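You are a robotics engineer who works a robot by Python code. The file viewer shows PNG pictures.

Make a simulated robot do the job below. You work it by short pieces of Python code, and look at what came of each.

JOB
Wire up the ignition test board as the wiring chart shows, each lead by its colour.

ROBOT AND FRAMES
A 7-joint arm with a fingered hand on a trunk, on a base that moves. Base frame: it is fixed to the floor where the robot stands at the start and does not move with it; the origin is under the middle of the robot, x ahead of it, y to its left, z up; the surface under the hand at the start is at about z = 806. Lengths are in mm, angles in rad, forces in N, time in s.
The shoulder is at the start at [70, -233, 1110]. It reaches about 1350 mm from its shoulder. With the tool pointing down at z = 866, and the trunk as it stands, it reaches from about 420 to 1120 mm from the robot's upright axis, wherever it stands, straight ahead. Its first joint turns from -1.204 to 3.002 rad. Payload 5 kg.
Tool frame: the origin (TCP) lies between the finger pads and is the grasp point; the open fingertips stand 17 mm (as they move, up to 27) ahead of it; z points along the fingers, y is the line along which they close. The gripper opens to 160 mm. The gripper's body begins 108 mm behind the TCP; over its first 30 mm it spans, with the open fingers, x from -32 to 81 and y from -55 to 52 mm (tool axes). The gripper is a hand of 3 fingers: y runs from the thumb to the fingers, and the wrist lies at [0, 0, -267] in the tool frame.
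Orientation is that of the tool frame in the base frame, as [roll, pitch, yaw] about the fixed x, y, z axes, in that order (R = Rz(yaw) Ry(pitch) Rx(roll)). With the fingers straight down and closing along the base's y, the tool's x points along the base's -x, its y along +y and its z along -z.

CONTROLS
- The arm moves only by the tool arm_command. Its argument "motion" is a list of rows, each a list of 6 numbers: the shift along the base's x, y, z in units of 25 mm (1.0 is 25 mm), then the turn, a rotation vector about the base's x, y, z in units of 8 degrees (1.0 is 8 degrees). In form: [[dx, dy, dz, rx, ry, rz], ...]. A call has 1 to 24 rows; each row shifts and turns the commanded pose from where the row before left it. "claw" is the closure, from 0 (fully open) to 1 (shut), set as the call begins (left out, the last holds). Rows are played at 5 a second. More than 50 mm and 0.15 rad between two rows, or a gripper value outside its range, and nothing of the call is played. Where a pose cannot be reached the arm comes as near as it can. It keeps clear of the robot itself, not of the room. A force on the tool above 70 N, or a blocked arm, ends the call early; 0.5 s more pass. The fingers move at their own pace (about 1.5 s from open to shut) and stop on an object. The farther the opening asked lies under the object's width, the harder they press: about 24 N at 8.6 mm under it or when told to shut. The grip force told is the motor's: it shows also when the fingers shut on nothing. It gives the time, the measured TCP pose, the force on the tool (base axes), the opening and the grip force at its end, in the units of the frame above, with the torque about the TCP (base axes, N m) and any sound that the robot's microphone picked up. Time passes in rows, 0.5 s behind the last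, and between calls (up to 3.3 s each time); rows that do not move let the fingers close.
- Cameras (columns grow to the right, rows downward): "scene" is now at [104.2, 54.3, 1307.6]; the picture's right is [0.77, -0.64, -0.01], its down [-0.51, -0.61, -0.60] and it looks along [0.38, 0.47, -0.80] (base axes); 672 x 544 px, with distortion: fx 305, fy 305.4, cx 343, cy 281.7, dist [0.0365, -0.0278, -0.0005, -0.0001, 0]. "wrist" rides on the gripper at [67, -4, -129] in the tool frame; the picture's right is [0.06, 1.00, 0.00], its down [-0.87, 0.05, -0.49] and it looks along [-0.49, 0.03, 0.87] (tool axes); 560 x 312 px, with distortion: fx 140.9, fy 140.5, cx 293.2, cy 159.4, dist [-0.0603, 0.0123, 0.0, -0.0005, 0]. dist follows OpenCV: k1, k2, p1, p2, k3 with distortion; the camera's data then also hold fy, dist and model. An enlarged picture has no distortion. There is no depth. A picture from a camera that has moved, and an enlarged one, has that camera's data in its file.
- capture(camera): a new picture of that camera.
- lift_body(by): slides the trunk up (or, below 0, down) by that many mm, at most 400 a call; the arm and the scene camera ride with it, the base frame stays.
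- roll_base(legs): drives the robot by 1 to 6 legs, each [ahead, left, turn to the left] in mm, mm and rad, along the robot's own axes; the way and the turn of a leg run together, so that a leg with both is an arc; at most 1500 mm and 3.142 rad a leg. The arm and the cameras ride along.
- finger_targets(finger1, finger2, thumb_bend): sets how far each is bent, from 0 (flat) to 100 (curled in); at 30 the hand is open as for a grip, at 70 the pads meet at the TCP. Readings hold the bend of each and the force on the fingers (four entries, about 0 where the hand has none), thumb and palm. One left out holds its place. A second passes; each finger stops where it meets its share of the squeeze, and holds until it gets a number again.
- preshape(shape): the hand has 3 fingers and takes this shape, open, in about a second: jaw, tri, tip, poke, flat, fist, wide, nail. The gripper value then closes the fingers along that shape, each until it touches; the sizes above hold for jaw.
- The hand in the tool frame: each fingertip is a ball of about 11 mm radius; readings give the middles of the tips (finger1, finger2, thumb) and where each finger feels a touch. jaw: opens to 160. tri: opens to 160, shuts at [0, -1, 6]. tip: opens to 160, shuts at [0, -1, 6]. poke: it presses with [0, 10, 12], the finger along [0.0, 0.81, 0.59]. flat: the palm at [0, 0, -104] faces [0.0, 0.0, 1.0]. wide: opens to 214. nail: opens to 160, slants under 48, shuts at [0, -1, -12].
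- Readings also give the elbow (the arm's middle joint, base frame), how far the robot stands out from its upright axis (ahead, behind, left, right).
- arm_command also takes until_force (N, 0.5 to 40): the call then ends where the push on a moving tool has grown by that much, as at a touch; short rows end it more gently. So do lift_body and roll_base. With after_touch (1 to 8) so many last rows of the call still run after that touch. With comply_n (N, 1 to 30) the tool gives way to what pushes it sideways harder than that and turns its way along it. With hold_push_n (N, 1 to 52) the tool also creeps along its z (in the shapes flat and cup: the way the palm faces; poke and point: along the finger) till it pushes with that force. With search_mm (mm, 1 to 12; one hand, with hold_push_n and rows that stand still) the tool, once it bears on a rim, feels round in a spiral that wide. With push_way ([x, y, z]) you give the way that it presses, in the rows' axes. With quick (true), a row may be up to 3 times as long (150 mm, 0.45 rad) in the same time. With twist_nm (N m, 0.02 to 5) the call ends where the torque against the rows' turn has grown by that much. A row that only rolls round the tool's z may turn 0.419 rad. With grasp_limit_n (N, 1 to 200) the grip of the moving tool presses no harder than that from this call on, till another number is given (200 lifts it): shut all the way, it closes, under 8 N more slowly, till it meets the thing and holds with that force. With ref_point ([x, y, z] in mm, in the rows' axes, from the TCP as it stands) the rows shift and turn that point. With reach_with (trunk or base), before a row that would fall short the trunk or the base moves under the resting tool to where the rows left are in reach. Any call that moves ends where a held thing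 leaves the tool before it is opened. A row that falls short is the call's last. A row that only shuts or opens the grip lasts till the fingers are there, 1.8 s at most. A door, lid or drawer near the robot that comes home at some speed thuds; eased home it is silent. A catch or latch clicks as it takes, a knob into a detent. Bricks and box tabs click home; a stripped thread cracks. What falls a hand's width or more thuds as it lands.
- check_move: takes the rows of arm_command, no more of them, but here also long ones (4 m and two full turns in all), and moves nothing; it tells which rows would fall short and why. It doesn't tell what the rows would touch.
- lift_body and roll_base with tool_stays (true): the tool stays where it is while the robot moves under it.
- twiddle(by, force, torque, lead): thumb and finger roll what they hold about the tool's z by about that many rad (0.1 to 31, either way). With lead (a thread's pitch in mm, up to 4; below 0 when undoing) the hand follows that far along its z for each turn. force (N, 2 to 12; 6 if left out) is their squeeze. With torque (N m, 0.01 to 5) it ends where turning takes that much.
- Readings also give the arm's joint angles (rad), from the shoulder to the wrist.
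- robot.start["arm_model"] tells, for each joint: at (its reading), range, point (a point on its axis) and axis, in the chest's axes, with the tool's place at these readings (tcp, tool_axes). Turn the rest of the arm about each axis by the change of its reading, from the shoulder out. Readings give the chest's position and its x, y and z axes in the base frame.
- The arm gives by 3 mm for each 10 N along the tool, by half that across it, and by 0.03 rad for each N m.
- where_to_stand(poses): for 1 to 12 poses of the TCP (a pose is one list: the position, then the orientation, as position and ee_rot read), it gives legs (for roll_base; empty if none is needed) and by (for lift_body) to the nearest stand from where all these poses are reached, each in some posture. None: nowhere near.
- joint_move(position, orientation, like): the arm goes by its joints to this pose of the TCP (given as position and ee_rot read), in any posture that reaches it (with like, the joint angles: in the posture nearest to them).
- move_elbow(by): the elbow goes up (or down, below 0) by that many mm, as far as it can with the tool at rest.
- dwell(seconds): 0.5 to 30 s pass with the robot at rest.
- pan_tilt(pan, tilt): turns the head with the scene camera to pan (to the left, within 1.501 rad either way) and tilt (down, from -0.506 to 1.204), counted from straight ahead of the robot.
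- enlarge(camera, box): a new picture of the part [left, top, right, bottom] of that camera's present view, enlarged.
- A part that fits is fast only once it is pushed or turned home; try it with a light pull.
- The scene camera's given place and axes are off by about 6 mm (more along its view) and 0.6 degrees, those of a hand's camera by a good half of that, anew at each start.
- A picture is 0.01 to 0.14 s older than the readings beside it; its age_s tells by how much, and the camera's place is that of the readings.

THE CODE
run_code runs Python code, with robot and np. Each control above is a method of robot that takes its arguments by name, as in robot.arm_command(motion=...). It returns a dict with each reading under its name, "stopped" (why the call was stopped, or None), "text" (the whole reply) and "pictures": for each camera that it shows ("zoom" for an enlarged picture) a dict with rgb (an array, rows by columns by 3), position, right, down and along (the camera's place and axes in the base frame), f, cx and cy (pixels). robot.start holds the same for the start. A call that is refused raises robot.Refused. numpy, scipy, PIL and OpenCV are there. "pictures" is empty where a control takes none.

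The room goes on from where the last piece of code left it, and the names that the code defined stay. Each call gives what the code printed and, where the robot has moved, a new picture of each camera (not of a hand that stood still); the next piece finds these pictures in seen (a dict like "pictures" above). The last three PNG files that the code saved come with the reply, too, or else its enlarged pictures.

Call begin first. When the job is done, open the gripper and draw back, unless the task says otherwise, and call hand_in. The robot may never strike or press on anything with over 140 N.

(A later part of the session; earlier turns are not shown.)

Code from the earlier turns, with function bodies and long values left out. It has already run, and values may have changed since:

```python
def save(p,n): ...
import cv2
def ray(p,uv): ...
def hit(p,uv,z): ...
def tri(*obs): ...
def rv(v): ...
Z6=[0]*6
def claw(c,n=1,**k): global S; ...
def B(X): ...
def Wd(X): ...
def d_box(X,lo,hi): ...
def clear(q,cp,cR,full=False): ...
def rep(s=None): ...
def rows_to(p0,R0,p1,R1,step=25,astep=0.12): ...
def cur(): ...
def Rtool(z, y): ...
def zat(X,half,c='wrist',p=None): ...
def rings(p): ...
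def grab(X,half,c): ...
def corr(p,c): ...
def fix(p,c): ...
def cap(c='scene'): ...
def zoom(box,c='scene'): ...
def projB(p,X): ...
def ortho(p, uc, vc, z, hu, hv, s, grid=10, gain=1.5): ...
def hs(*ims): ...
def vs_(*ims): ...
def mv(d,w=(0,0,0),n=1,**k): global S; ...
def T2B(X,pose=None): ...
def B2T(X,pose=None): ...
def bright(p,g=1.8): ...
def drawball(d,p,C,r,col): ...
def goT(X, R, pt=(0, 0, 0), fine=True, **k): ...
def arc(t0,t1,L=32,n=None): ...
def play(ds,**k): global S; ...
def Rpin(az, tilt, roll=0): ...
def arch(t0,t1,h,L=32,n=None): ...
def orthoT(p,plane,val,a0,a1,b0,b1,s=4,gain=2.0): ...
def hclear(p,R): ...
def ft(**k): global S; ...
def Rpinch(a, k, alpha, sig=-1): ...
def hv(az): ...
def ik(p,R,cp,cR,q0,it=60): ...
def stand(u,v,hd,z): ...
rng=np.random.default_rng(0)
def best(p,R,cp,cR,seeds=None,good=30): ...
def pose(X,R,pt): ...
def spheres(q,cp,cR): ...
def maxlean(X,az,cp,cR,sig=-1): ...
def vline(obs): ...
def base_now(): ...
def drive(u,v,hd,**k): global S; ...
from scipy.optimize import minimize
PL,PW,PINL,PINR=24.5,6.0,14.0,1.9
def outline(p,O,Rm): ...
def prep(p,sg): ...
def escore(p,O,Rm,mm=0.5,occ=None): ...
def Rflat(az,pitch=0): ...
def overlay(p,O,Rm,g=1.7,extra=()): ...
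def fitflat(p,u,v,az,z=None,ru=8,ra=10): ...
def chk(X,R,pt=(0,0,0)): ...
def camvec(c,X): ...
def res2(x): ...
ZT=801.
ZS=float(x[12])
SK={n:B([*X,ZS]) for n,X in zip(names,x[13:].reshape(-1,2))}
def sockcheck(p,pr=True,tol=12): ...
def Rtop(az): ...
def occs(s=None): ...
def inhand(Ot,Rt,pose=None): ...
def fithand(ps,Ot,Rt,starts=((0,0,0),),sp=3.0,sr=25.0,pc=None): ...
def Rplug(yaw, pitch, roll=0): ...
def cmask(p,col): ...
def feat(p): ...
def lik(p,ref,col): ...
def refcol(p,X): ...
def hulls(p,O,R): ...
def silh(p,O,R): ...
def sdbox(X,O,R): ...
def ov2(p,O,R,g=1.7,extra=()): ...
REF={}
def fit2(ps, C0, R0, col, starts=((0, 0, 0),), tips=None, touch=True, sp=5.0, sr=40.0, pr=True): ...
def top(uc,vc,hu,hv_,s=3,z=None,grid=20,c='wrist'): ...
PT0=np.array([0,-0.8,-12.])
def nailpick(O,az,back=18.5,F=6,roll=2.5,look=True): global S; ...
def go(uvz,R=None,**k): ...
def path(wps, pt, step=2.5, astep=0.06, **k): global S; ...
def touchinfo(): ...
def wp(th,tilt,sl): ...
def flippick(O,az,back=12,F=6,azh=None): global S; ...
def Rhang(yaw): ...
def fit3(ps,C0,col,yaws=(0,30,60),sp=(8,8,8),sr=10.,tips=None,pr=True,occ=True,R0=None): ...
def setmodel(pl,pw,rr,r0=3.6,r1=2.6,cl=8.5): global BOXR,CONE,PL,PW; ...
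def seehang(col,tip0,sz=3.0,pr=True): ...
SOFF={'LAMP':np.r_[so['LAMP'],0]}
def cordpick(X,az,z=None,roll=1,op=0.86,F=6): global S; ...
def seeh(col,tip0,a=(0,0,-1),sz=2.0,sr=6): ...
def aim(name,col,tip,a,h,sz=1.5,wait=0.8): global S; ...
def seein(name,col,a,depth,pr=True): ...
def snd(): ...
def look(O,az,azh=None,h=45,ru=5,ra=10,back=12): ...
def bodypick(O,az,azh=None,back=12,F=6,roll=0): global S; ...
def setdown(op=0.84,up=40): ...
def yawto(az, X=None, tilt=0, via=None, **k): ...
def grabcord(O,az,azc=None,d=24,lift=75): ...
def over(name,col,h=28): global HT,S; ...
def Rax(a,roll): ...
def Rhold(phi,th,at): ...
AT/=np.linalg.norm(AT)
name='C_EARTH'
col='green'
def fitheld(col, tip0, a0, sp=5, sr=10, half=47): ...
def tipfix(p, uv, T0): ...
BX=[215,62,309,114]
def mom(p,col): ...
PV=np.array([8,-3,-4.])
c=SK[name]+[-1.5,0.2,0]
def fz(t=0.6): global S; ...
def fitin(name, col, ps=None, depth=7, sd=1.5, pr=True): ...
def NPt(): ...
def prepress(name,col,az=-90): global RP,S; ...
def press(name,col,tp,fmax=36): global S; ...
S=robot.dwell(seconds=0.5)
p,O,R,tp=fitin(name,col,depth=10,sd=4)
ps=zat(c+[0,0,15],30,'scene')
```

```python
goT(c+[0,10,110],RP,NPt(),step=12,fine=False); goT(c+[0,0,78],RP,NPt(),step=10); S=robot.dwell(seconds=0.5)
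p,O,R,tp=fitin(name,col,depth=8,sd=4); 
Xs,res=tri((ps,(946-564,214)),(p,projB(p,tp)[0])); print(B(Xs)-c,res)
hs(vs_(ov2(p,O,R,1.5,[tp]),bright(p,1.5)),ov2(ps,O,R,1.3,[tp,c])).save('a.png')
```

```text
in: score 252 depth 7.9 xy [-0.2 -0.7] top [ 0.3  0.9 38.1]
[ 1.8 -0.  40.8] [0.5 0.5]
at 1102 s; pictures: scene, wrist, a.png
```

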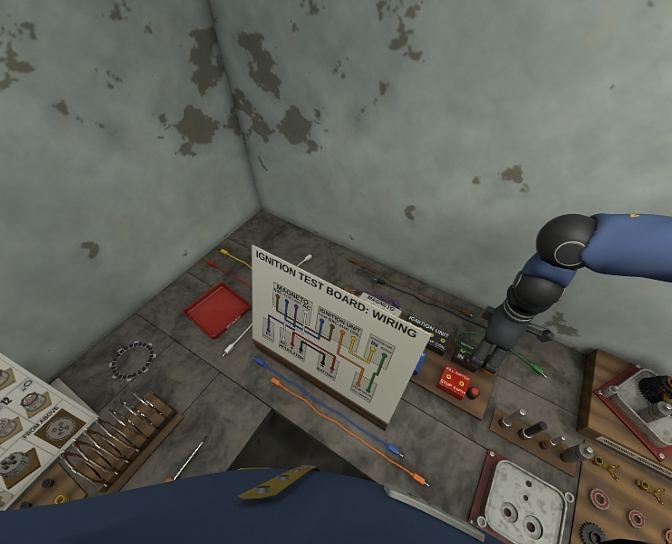

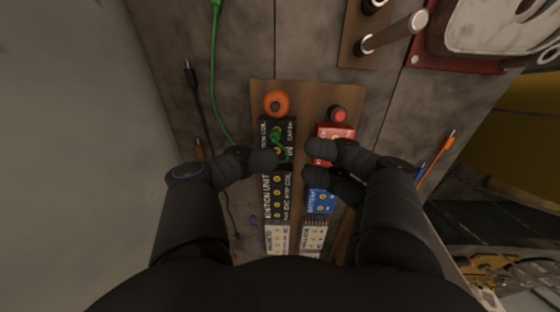

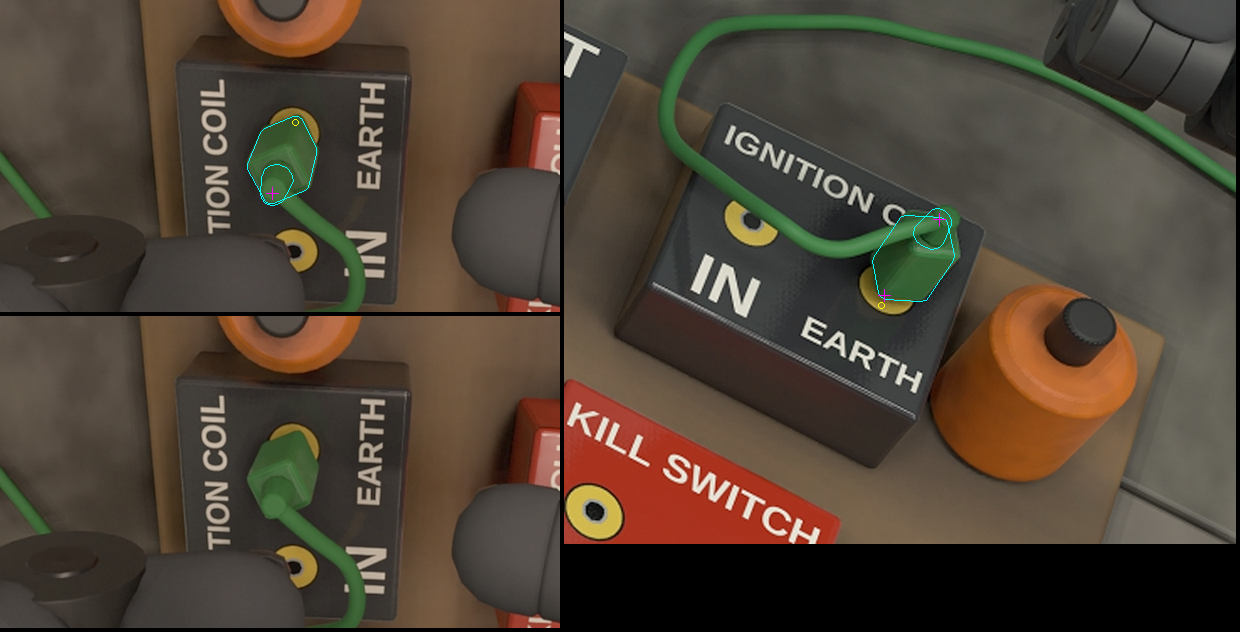

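```python
def NPn(): t=S['fingertips'][2]; return np.array([t[0],t[1]+1.5,t[2]+9.5])
def press(name,col,tp,fmax=42,off=(0,0)):
    global S
    c=SK[name]+SOFF.get(name,np.zeros(3)); NP=NPt(); d0=(tp-c)[:2]
    goT(np.r_[tp[:2],c[2]+48],RP,NP,step=8); log=[]; ok=False
    S=mv([0,0,-9],n=7,until_force=2.5); z=T2B(NP)[2]-c[2]; print('touch',round(z,1),bool(S['stopped']),S['fingertips'][2]); dz=0
    for i in range(14):
        X=T2B(NPn()); d=np.array([0,0,-2.0]); dz+=2
        d[:2]=np.clip(0.6*(c[:2]+off+d0*max(0,0.5-0.25*i)-X[:2]),-1.2,1.2)
        mv(d,n=2); h=snd(); F=B(S['force']); X=T2B(NPn())-c; log.append(f'{X} F{F}')
        if any('snap' in x for x in h): ok=True; break
        if F[2]>fmax or X[2]<29 or S['stopped']: break
    print(name,'SNAP' if ok else 'NO SNAP',h,S['fingertips'][2]); print('\n'.join(log if not ok else log[-2:]))
    mv([0,0,dz+8],n=4); goT(c+[0,0,78],RP,NP,step=10); S=robot.dwell(seconds=0.5)
    p,O,R,tp=fitin(name,col,depth=11,sd=4); globals()['IMP']=ov2(p,O,R,1.5,[tp]); globals()['TP']=tp; return ok
press(name,col,tp); IMP.save('a.png')
```

```text
touch 39.5 False [0.0, -23.5, -12.3]
C_EARTH SNAP ['heard: snap'] [0.5, -23.4, -13.7]
[-0.2  0.4 39.7] F[-0.1  0.8 10.4]
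[ 0.8 -0.  35.8] F[-0.2  1.7  9.8]
in: score 237 depth 11.2 xy [-0.9 -0.6] top [-0.4  0.7 34.8]
at 1111 s; pictures: scene, wrist, a.png
```

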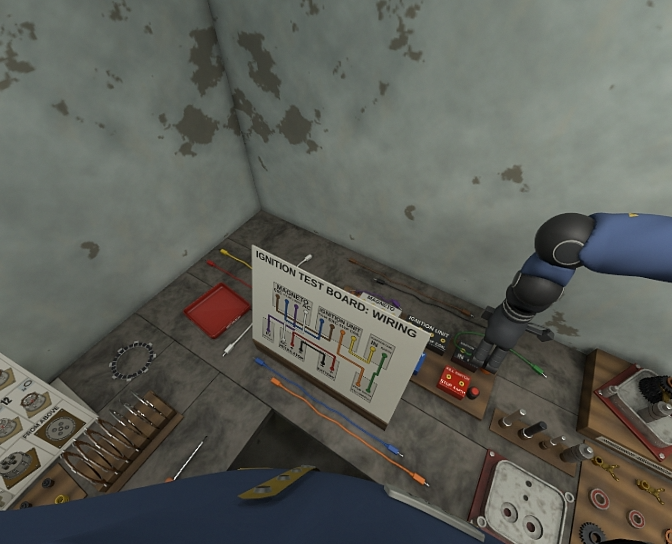

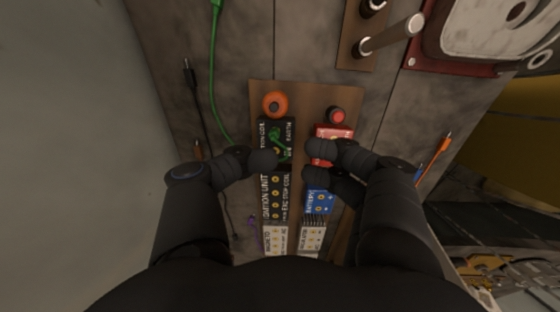

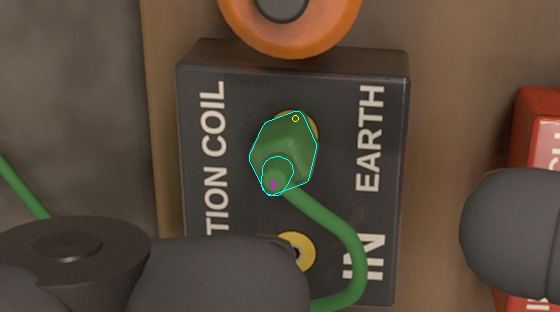

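```python
def seat(name,F=17):
    global S
    c=SK[name]+SOFF.get(name,np.zeros(3)); NP=NPt(); goT(c+[0,0,42],RP,NP,step=8); dz=0; log=[]
    for i in range(10):
        X=T2B(NPn()); d=np.array([0,0,-2.0]); dz+=2; d[:2]=np.clip(0.5*(c[:2]-X[:2]),-1,1)
        mv(d,n=2); f=B(S['force'])[2]; log.append(f'{(T2B(NPn())-c)[2]:.1f}/{f:.0f}{snd() or ""}')
        if f>F: break
    print(log); mv([0,0,dz+8],n=4)
seat(name)
goT(c+[0,0,100],RP,NPt(),step=12,fine=False); goT(c+[70,-20,110],RP,NPt(),step=12); S=robot.dwell(seconds=0.5)
ps=zat(c+[0,0,15],30,'scene'); Rz=Rhang(15)
ov2(ps,c,Rz,1.3,[c+[0,0,32]]).save('a.png')
```

```text
['41.8/-1', '40.9/0', '39.7/-1', '35.4/1', '35.7/1', '36.2/4', '35.8/9', '34.4/14', '33.3/19']
at 1126 s; pictures: scene, wrist, a.png
```

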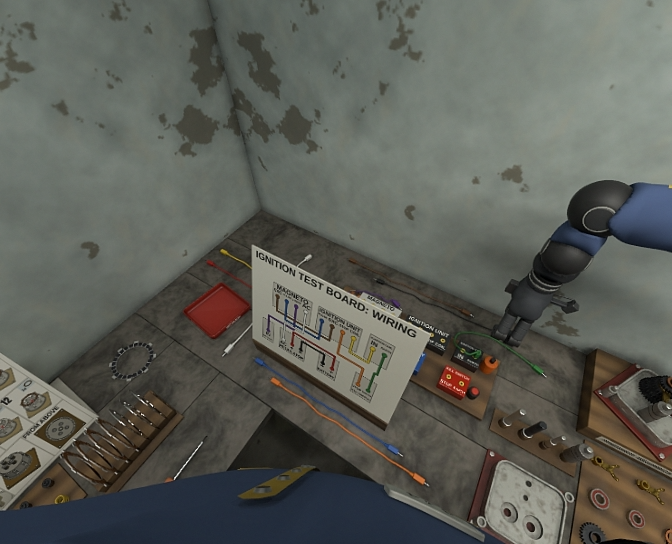

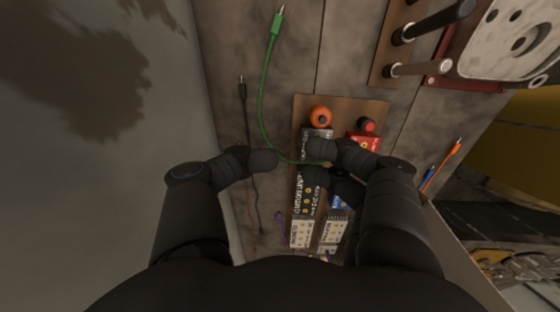

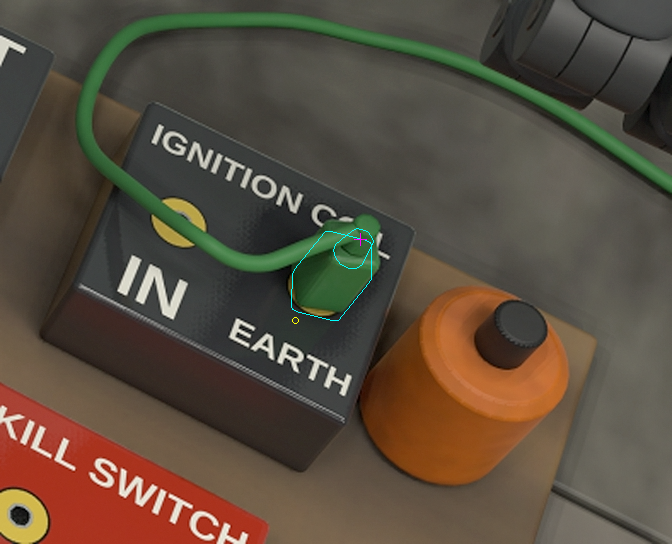

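```python
claw(0.86,1)
O,az=look(np.array([628,-45,ZT+6.]),-103,-103,ru=10,back=30)
I,p=top(635,-10,50,70,s=4,z=ZT+3,grid=10); hs(IMP,I).save('a.png'); rep()
```

```text
plug [614.2 -42.6 807. ] -110.1 63
t 1129.2 uvz [633.4 -16.4 843.7] F [0.  0.1 0.2] w 23.1 g 0.0 stop None q [1.55, 1.154, -2.025, 1.979, -1.134, -0.197, -0.204] elb [ 478.7 -367.1 1391.7] {'wall': (40, 'hand'), 'top': (74, 'hand'), 'plinthbase': (85, 'hand'), 'plinth': (68, 'hand'), 'shafts': (103, 'hand')}
at 1129 s; pictures: scene, wrist, a.png
```

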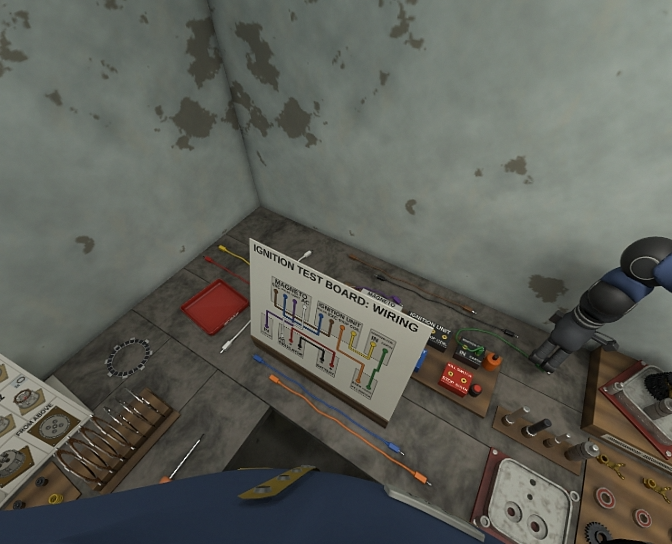

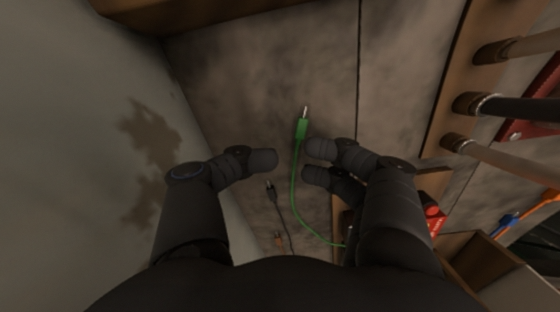

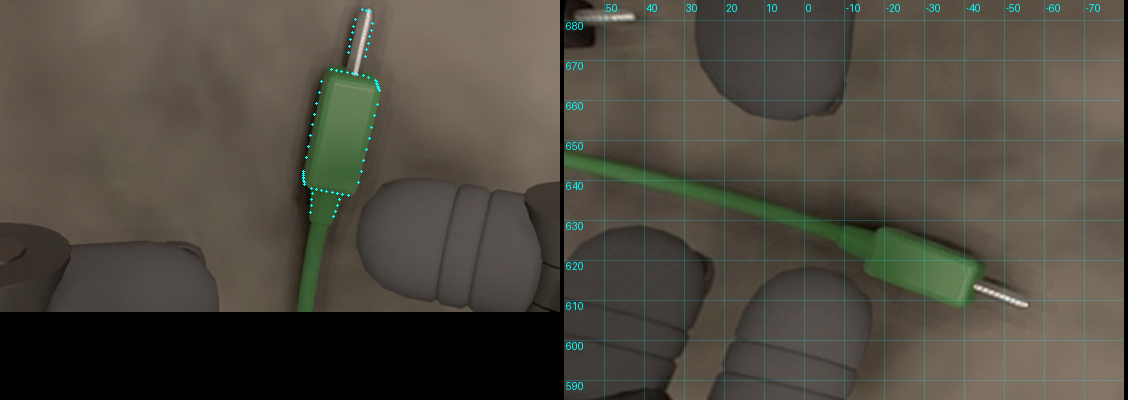

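```python
grabcord(O,az,-106,d=26,lift=90)
goT([560,90,1150],Rpin(-110,10),PT0,step=14); S=robot.dwell(seconds=1); rep()
X=T2B([45,-15,0]); ps=zat(X,40,'scene'); pw=zoom(BX[:2]+[BX[0]+120,BX[1]+100],'wrist')
hs(bright(ps,1.2),bright(pw,1.3)).save('a.png')
```

```text
down -0.7
shut 0.1 [[15.2, 4.8, -11.3], [-14.7, 6.5, -10.5], [0.2, -11.2, -13.0]] [None, None, [-0.2, -10.9, -0.4]] [0.3, 0.0, 0.0, 0.0, 1.6, 0.0]
t 1146.3 uvz [ 559.1   91.7 1136.5] F [ 0.6  0.3 -0.6] w 0.1 g 6.0 stop None q [2.128, 1.162, -2.002, 2.363, -1.314, 0.155, 0.326] elb [ 446.1 -381.7 1521.9] {}
at 1147 s; pictures: scene, wrist, a.png
```

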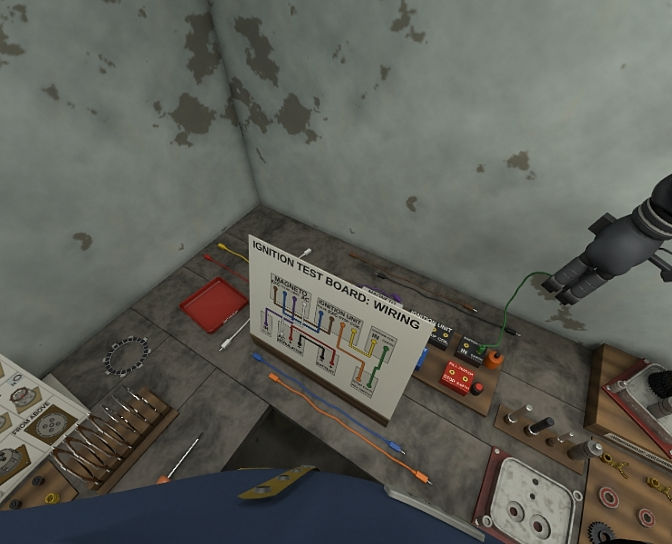

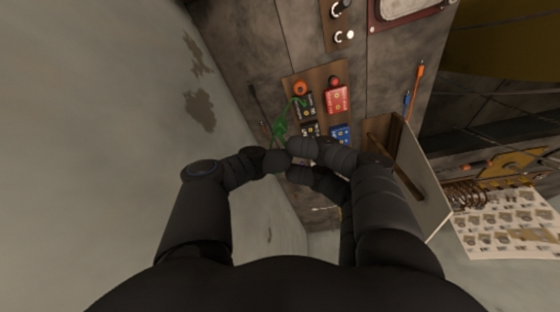

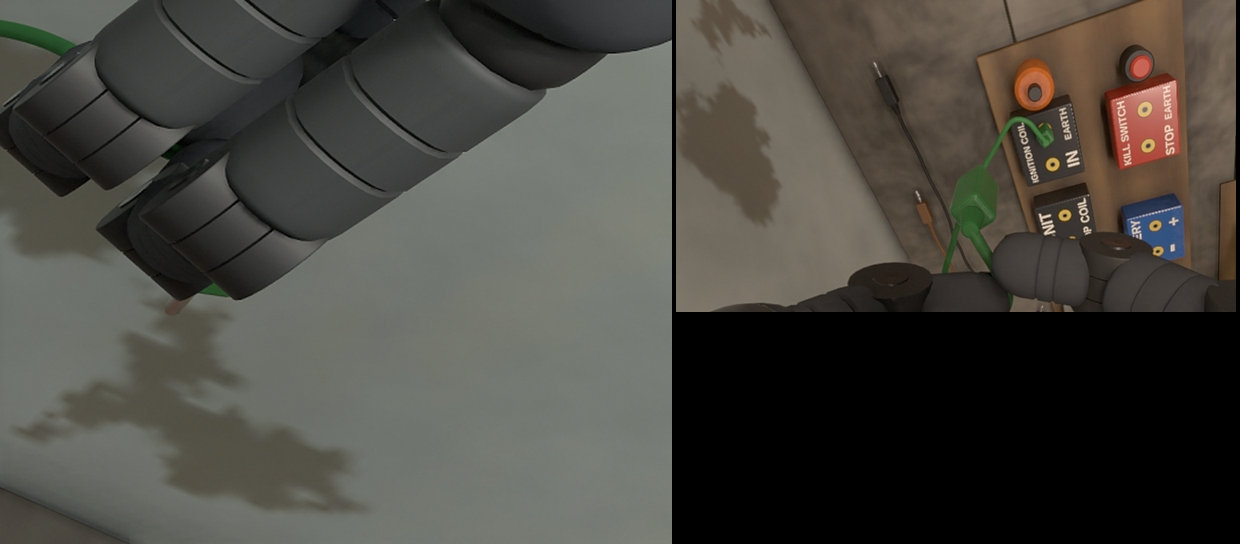

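```python
goT([530,-70,1020],Rpin(-130,15),PT0,step=14,fine=False); rep()
name='K_EARTH'; RH=Rhold(-150,58,AT); JT=np.array([24,-11,-3.])
goT([470,60,1000],Rhold(-140,45,AT),JT,step=12,astep=0.08,fine=False); rep()
print(hclear(Wd(SK[name]+[0,0,38])-RH@JT,RH))
goT(SK[name]+[0,0,46+22],RH,JT,step=10,astep=0.08); S=robot.dwell(seconds=0.8); rep()
pw=zat(SK[name]+[0,0,32],70,'wrist'); ps=zat(SK[name]+[30,0,30],70,'scene')
hs(bright(pw,1.4),bright(ps,1.2)).save('a.png')
```

```text
t 1154.1 uvz [ 532.7  -67.1 1009.8] F [ 0.  -0.4  0.1] w 0.1 g 6.0 stop None q [1.957, 1.613, -2.079, 2.407, -1.248, -0.182, 0.234] elb [ 273.7 -507.2 1394.1] {'plinth': (78, 'hand'), 'shafts': (118, 'hand')}
t 1156.9 uvz [ 511.3   -2.4 1011.4] F [ 0.5  1.1 -0.4] w 0.1 g 5.7 stop None q [1.555, 1.677, -1.798, 2.525, -0.916, -0.34, 0.463] elb [ 241.6 -523.3 1396.6] {'plinth': (107, 'hand')}
Traceback (most recent call last):
  File "code142", line 3, in <module>
    goT([470,60,1000],Rhold(-140,45,AT),JT,step=12,astep=0.08,fine=False); rep()
    ~~~^^^^^^^^^^^^^^^^^^^^^^^^^^^^^^^^^^^^^^^^^^^^^^^^^^^^^^^^^^^^^^^^^^
  File "code22", line 7, in goT
    go(tgt,R,**k)
    ~~^^^^^^^^^^^
  File "code66", line 9, in go
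    if e>7 or a>0.05: rep(); raise Exception(f'fell short {e:.0f} mm {a:.2f} rad')
                             ^^^^^^^^^^^^^^^^^^^^^^^^^^^^^^^^^^^^^^^^^^^^^^^^^^^^^
Exception: fell short 79 mm 0.44 rad
at 1157 s; pictures: scene, wrist
```

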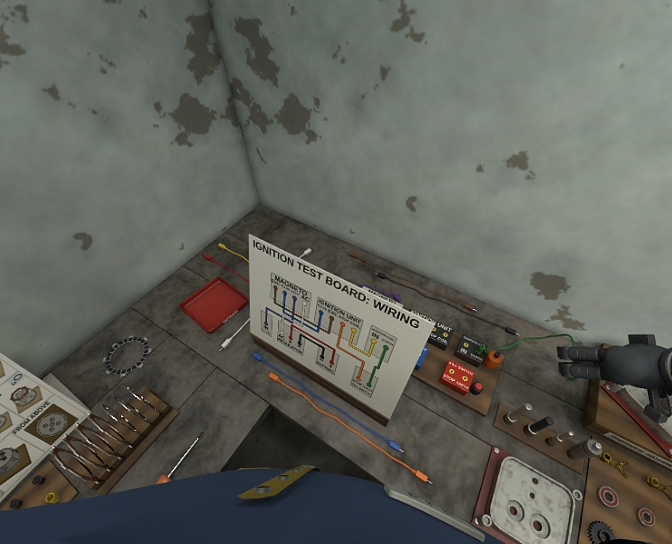

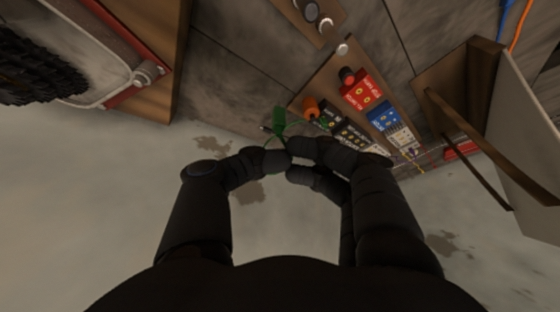

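```python
print(base_now(),S['trunk travel left (down, up)'],S['stands out'])
drive(-210,211,20,tool_stays=True); rep()
print(chk([470,60,1000],Rhold(-140,45,AT),JT)); print(chk(SK[name]+[0,0,38],RH,JT))
```

```text
(array([-80.1, 211.3]), np.float64(20.186670404186017)) [-798.0, 142.0] [507.0, 280.0, 280.0, 890.0]
(array([-209. ,  208.4]), np.float64(19.728304168081362)) None
t 1163.6 uvz [ 511.7   -4.1 1011.1] F [-0.3  0.9 -0.5] w 0.1 g 5.8 stop None q [1.496, 1.536, -1.705, 2.262, -0.895, -0.23, 0.387] elb [ 178.1 -494.  1399.3] {'plinth': (105, 'hand')}
every row is in reach
fingertips at the last pose, as now bent (base frame): [[447.0, 153.0, 1017.0], [469.0, 158.0, 1036.0], [465.0, 141.0, 1022.0]]
every row is in reach
fingertips at the last pose, as now bent (base frame): [[410.0, 227.0, 903.0], [429.0, 225.0, 926.0], [425.0, 212.0, 909.0]]
at 1164 s; pictures: scene, wrist
```

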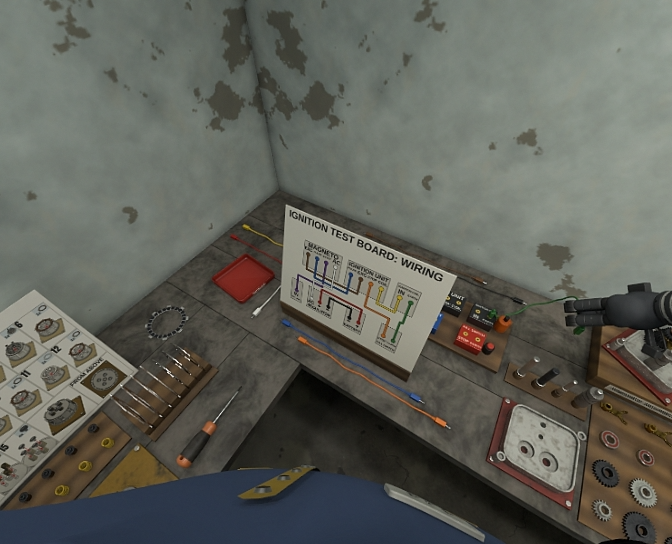

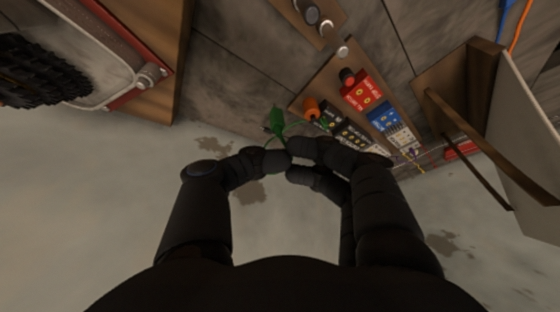

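```python
goT([470,70,1000],Rhold(-145,50,AT),JT,step=12,astep=0.08,fine=False); rep()
goT(SK[name]+[0,0,46+22],RH,JT,step=10,astep=0.08); S=robot.dwell(seconds=0.8); rep()
pw=zat(SK[name]+[0,0,32],70,'wrist'); ps=zat(SK[name]+[30,0,30],60,'scene')
hs(bright(pw,1.4),bright(ps,1.2)).save('a.png')
```

```text
t 1167.4 uvz [ 485.6   78.9 1017.9] F [-1.5  0.5  0.5] w 0.1 g 6.4 stop None q [1.306, 1.527, -1.798, 2.456, -0.281, -0.705, 0.541] elb [ 180.6 -492.4 1379.6] {'shafts': (95, 'hand')}
t 1171.6 uvz [463.5 149.3 935.3] F [-1.4  0.3  0. ] w 0.1 g 6.4 stop None q [1.054, 1.246, -2.021, 2.407, 0.695, -0.913, -0.108] elb [ 279.  -420.1 1280.7] {'chart': (103, 'hand'), 'top': (118, 'hand'), 'shafts': (38, 'hand')}
at 1172 s; pictures: scene, wrist, a.png
```

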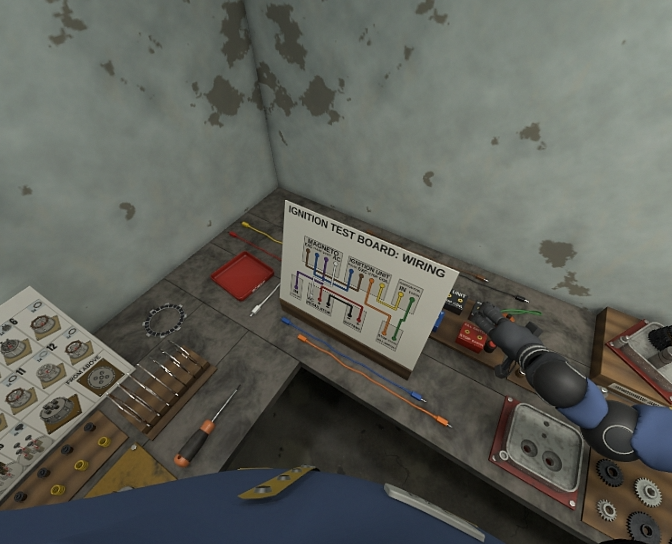

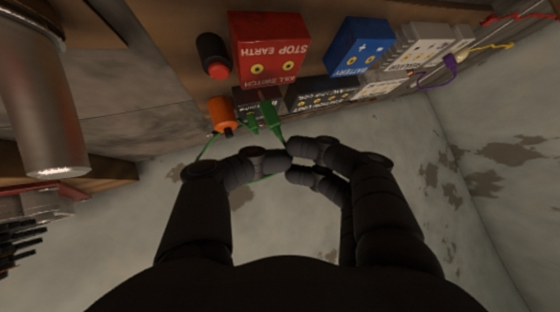

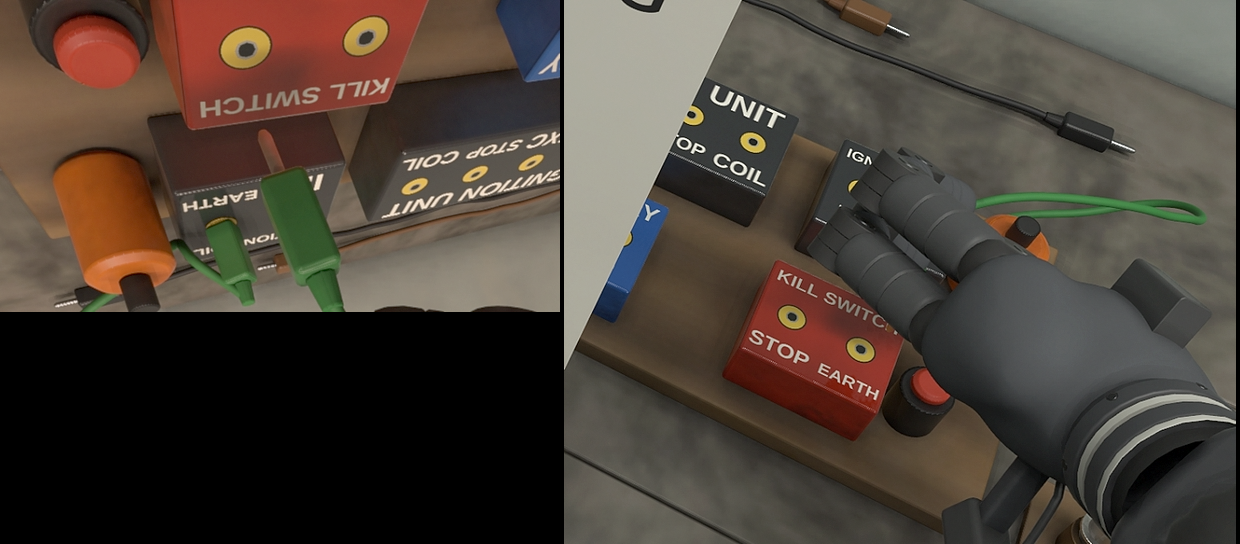

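```python
def look2(name,col,tip0,a0=(0,0,-1),sp=4,sr=5):
    p,O,Rm,tip,sc=fitheld(col,tip0,a0,sp=sp,sr=sr); q=zat(SK[name]+[0,0,12],47,'wrist'); so=sockcheck(q,False,5)
    if name in so: SOFF[name]=np.r_[so[name],0]
    c=SK[name]+SOFF.get(name,0); print('tip-c',tip-c,'tool',B2T(tip),'a',Rm[:,0].round(2).tolist(),round(sc),'soff',SOFF.get(name),list(so))
    return q,O,Rm,tip,c
q,O,Rm,tip,c=look2(name,col,T2B(JT)-[0,0,46]); i1=ov2(q,O,Rm,1.4,[c])
TIP=B2T(tip); goT(c+[0,0,5],RH,TIP,step=5); S=robot.dwell(seconds=0.8)
q,O,Rm,tip,c=look2(name,col,T2B(TIP),Rm[:,0]); hs(i1,ov2(q,O,Rm,1.4,[c])).save('a.png')
```

```text
tip-c [-0.2 -0.7 23.6] tool [ 57.1 -28.4  18. ] a [-0.04, 0.0, -1.0] 345 soff [-1.2  0.1  0. ] ['I_COIL', 'K_EARTH', 'K_STOP']
tip-c [-2.2 -0.9  6.6] tool [ 57.6 -26.7  16.6] a [0.02, 0.01, -1.0] 352 soff [-1.2  0.1  0. ] ['K_STOP']
at 1180 s; pictures: scene, wrist, a.png
```

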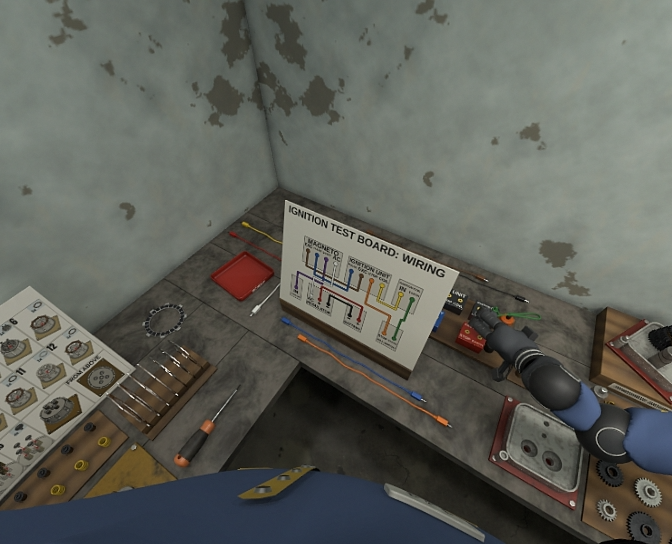

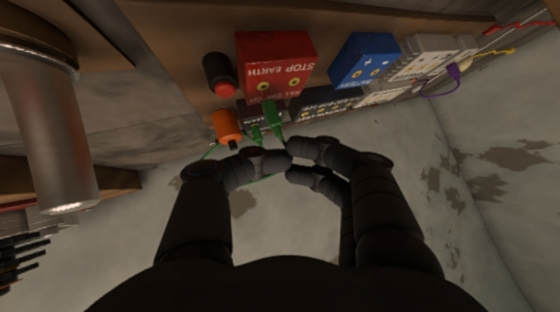

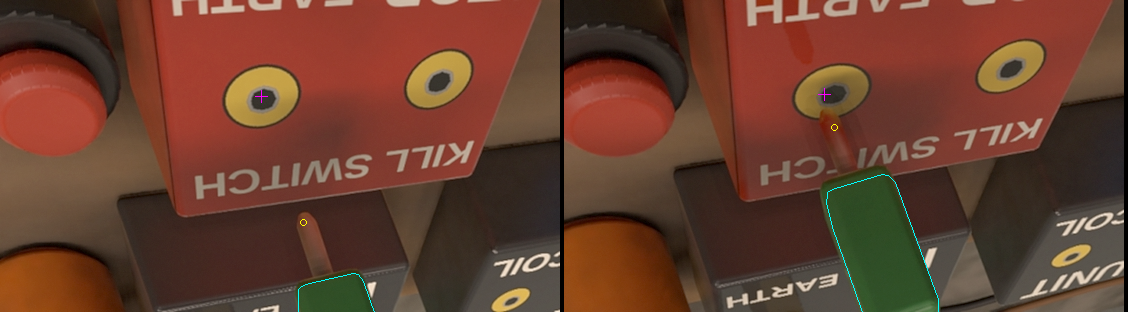

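```python
def mirror(p,t,r,h):
    # tip pixel t, its reflection r, hole pixel h -> tip relative to the hole
    o=np.array(p['position'],float); v1=ray(p,t); v2=ray(p,r)*[1,1,-1]; o2=o*[1,1,-1]+[0,0,2*ZS]; A=np.zeros((3,3)); b=np.zeros(3)
    for oo,v in ((o,v1),(o2,v2)): v=v/np.linalg.norm(v); M=np.eye(3)-np.outer(v,v); A+=M; b+=M@oo
    X=B(np.linalg.solve(A,b)); e=X-B(hit(p,h,ZS)); print('tip-hole',e,'tool',B2T(X)); return e
def snapz(name,g=1.4,h=10):
    global Q
    Q=zat(SK[name]+[0,0,h],47,'wrist'); return bright(Q,g)
def lower(name,e,steps,h0=2.5):
    global S
    mv([-e[0],-e[1],h0-e[2]],n=3); S=robot.dwell(seconds=0.8); ims=[snapz(name)]; z0=T2B(PV)
    for s in steps:
        mv([0,0,-s],n=2); F=fz(); print(T2B(PV)-SK[name],F); ims.append(snapz(name))
    grid(ims)
def grid(ims):
    vs_(*[hs(*ims[i:i+2]) for i in range(0,len(ims),2)]).save('a.png')
e=mirror(q,(261,111),(241,62),(269,94)); lower(name,e,[2.5,2.5,2.5])
```

```text
tip-hole [-2.5 -3.3  4.6] tool [ 59.1 -28.2  17.1]
[ 9.4  7.2 60.4] [-0.1  0.2 -0.2]
[ 8.5  7.7 58.2] [ 0.   0.4 -0.4]
[10.1  8.9 55.2] [-0.1 -0.3 -0.2]
at 1186 s; pictures: scene, wrist, a.png
```

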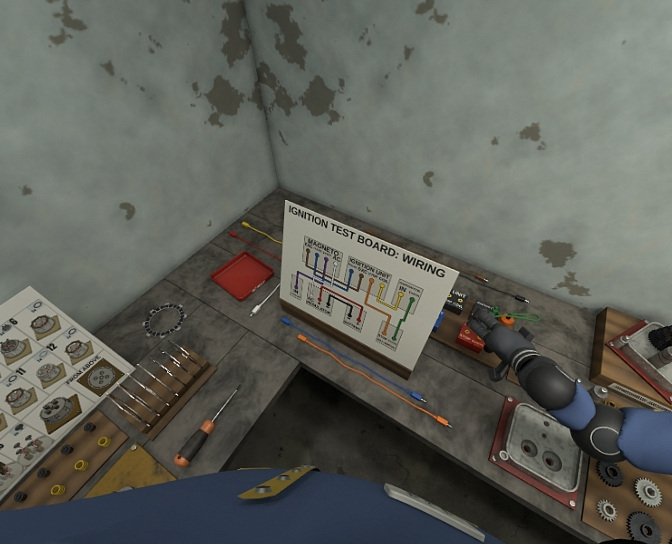

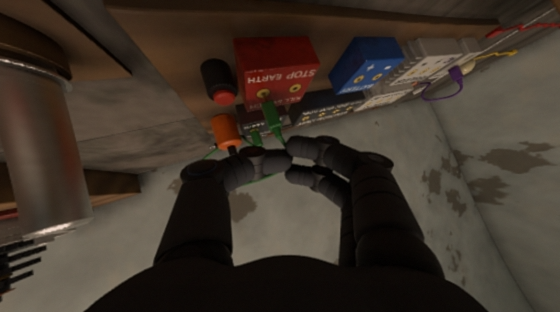

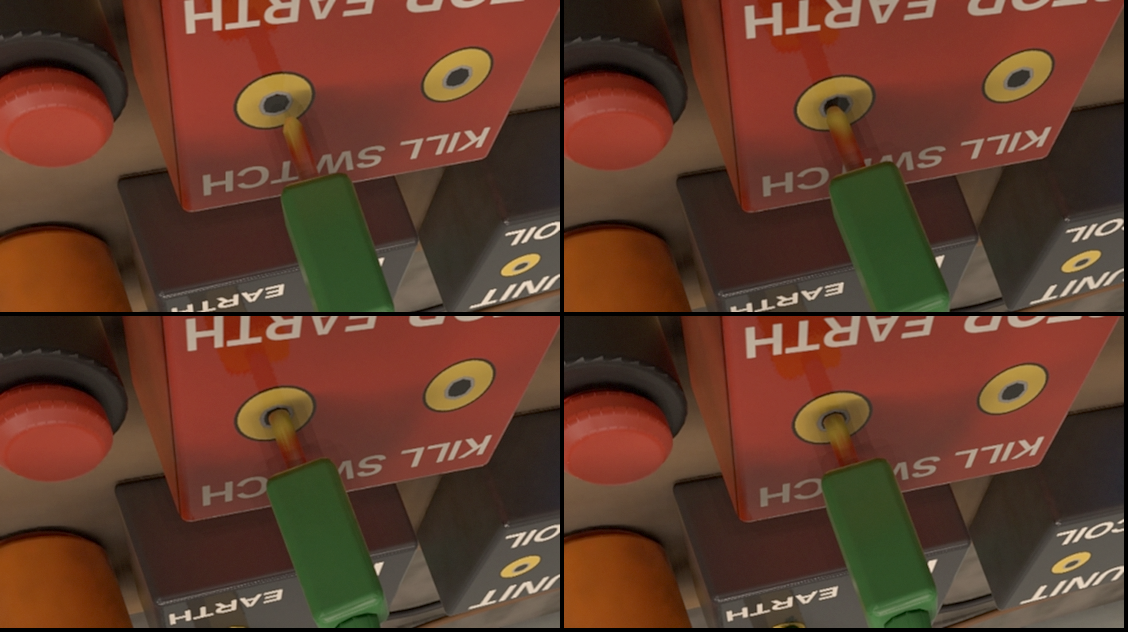

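```python
def sink(name,n=4,s=2.0,fmax=2.2):
    for i in range(n):
        mv([0,0,-s],n=2); F=fz(); print(T2B(PV)-SK[name],F)
        if F[2]>fmax: break
    return snapz(name,h=16)
def release(name,up=1.5):
    global S
    mv([0,0,up],n=2); claw(0.9,3); claw(0.72,3); S=robot.dwell(seconds=0.5)
    mv(-B(cur()[1][:,2])*30+[0,0,12],n=6); S=robot.dwell(seconds=0.5); I=bright(zat(SK[name]+[0,0,20],60,'wrist'),1.4)
    mv([0,0,60],n=5); return I
i1=sink(name); i2=release(name); grid([i1,i2])
```

```text
[ 8.9  7.3 53.4] [-0.1  0.1  0.6]
[ 9.7  7.  50.5] [-0.3  0.4  0.5]
[ 9.6  7.3 48.4] [-0.1  0.   0.6]
[10.4  6.9 47.4] [-0.1 -0.   1. ]
at 1199 s; pictures: scene, wrist, a.png
```

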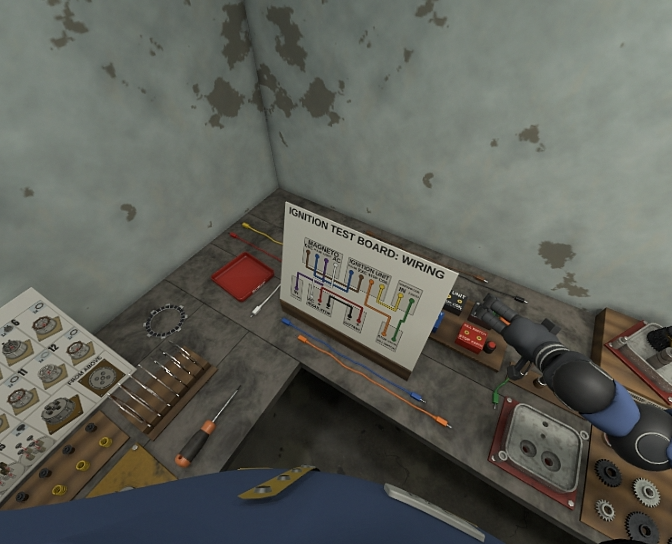

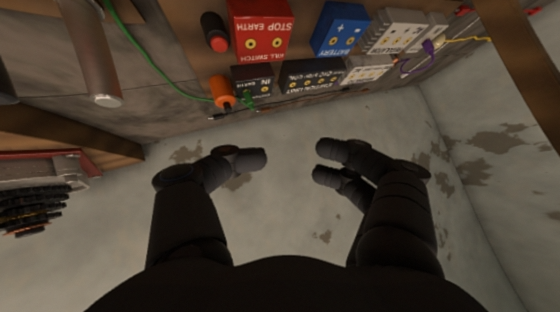

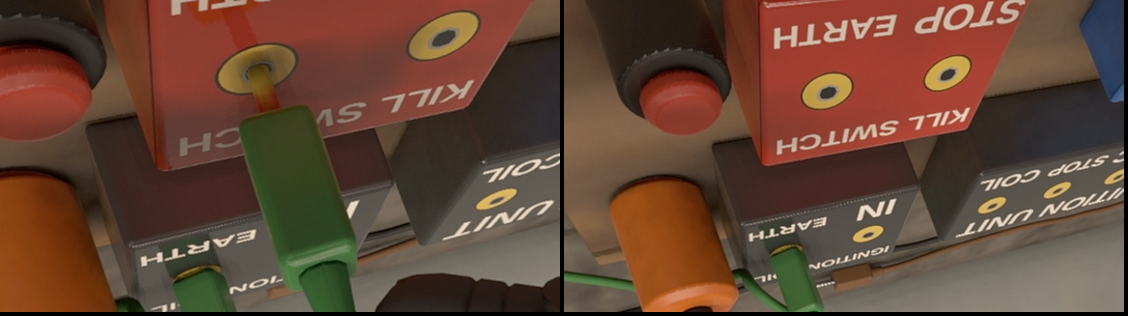

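```python
goT([470,110,1040],Rpin(-150,20),PT0,step=14,fine=False)
goT([470,110,1000],Rpin(-150,0),PT0,step=14,fine=False); rep()
I,p=top(420,50,170,130,s=3,z=ZT+5); I.save('a.png')
```

```text
t 1202.0 uvz [469.3 109.5 986.8] F [0.3 0.5 0.4] w 42.7 g 0.1 stop None q [1.826, 0.97, -2.016, 2.169, -1.307, -0.017, 0.986] elb [ 399.1 -291.8 1468.8] {'shafts': (114, 'hand')}
at 1202 s; pictures: scene, wrist, a.png
```

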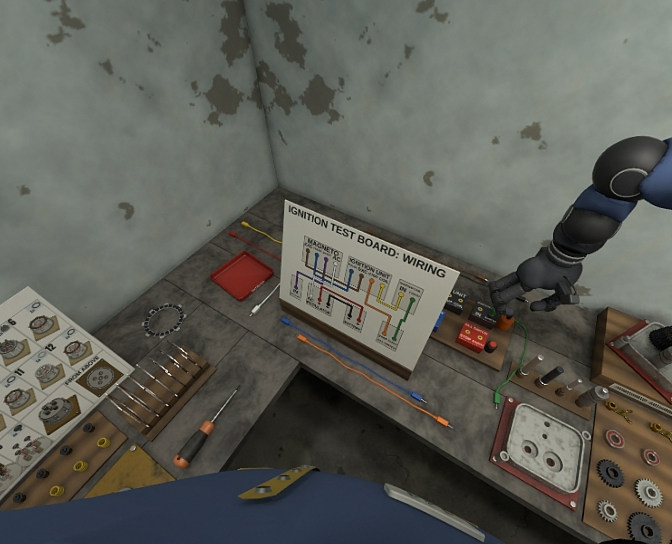

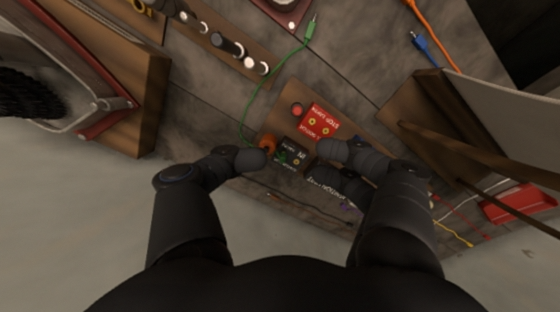

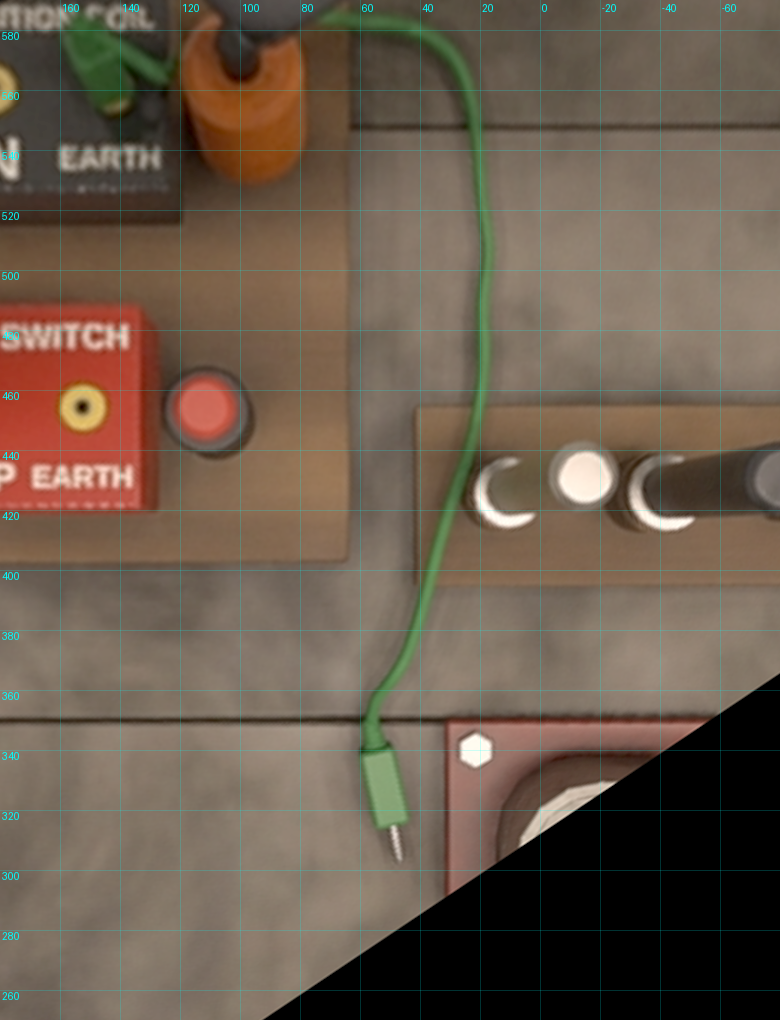

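```python
claw(0.8,2); goT([372,60,960],Rpin(-178,0),PT0,step=14,fine=False)
print(hclear(Wd([372,49,801]),Rpin(-178,0)))
goT([371,49,850],Rpin(-178,0),PT0,step=10,hmin=-15); rep()
I,p=top(360,50,60,75,s=5,z=ZT+3,grid=10); I.save('a.png')
```

```text
(-7, 'shafts', 3)
t 1208.6 uvz [371.8  50.8 837.7] F [-0.1  0.4 -0.1] w 32.4 g 0.1 stop None q [1.569, 1.066, -2.117, 2.253, -1.129, -0.342, 1.428] elb [ 376.2 -333.  1382.1] {'top': (68, 'hand'), 'shafts': (11, 'hand')}
at 1209 s; pictures: scene, wrist, a.png
```

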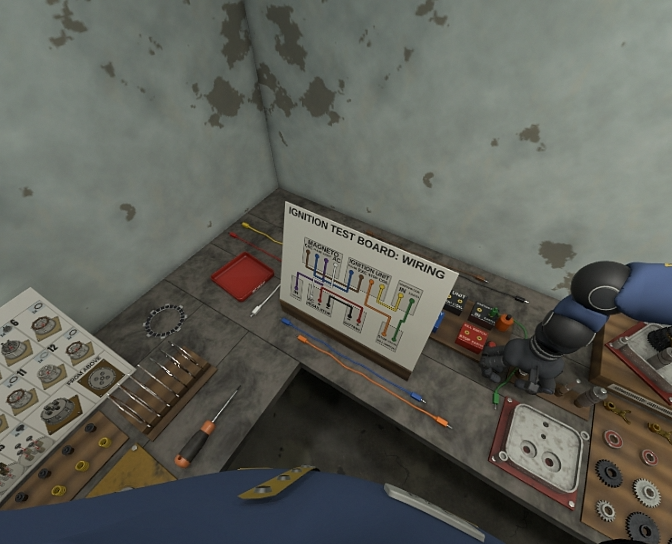

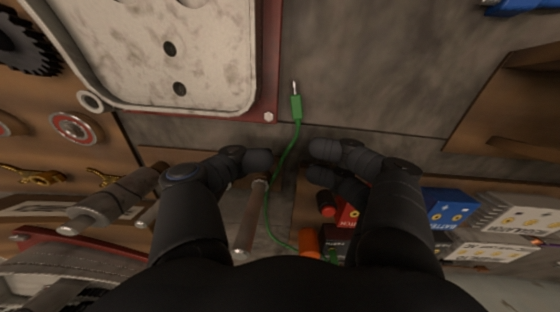

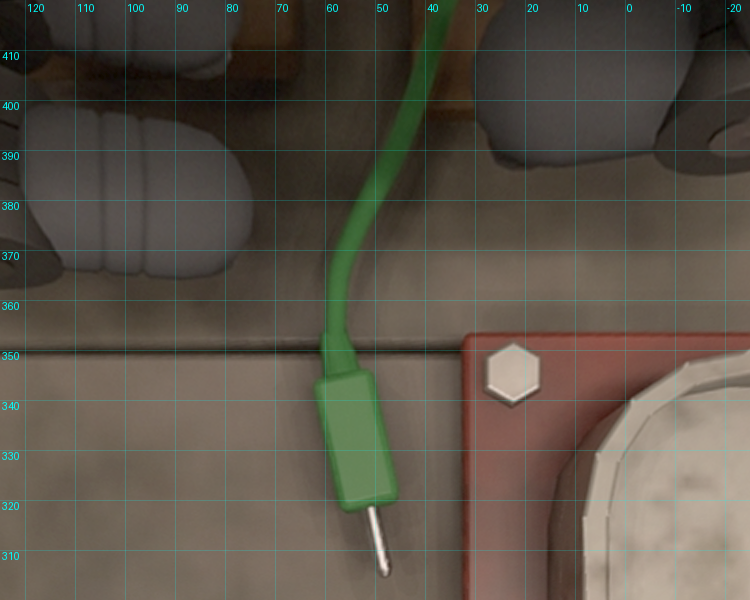

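```python
R=Rpin(-175,0,1); claw(0.84,2)
goT([373.5,53,ZT+19],R,PT0,step=6,hmin=-15); mv([0,0,-14],n=9,until_force=2); e=T2B(PT0)[2]-ZT-10.5; print('down',round(e,1),T2B(PT0))
if e>2.5: raise Exception('stopped high')
S=robot.arm_command(motion=[Z6]*4,claw=1.0,grasp_limit_n=6,hold_push_n=3); print('shut',S['width'],S['fingertips'],S.get('touch'),S['finger forces'])
mv([0,10,40],n=5); mv([10,30,110],n=10); rep()
save(zoom([225,70,345,170],'wrist'),'a.png')
```

```text
down -0.5 [373.1  51.9 811. ]
shut 0.0 [[14.1, 1.3, -11.9], [-15.3, 4.5, -12.4], [0.7, -7.6, -13.3]] None [0.0, 0.1, 0.0, 0.0, 0.0, 0.0]
t 1220.4 uvz [382.1  92.8 948.1] F [0.7 0.7 0.1] w 0.0 g 6.5 stop None q [1.663, 1.04, -1.962, 2.323, -1.29, -0.173, 1.51] elb [ 387.  -317.5 1427.9] {'chart': (98, 'hand'), 'shafts': (63, 'hand')}
at 1221 s; pictures: scene, wrist, a.png
```

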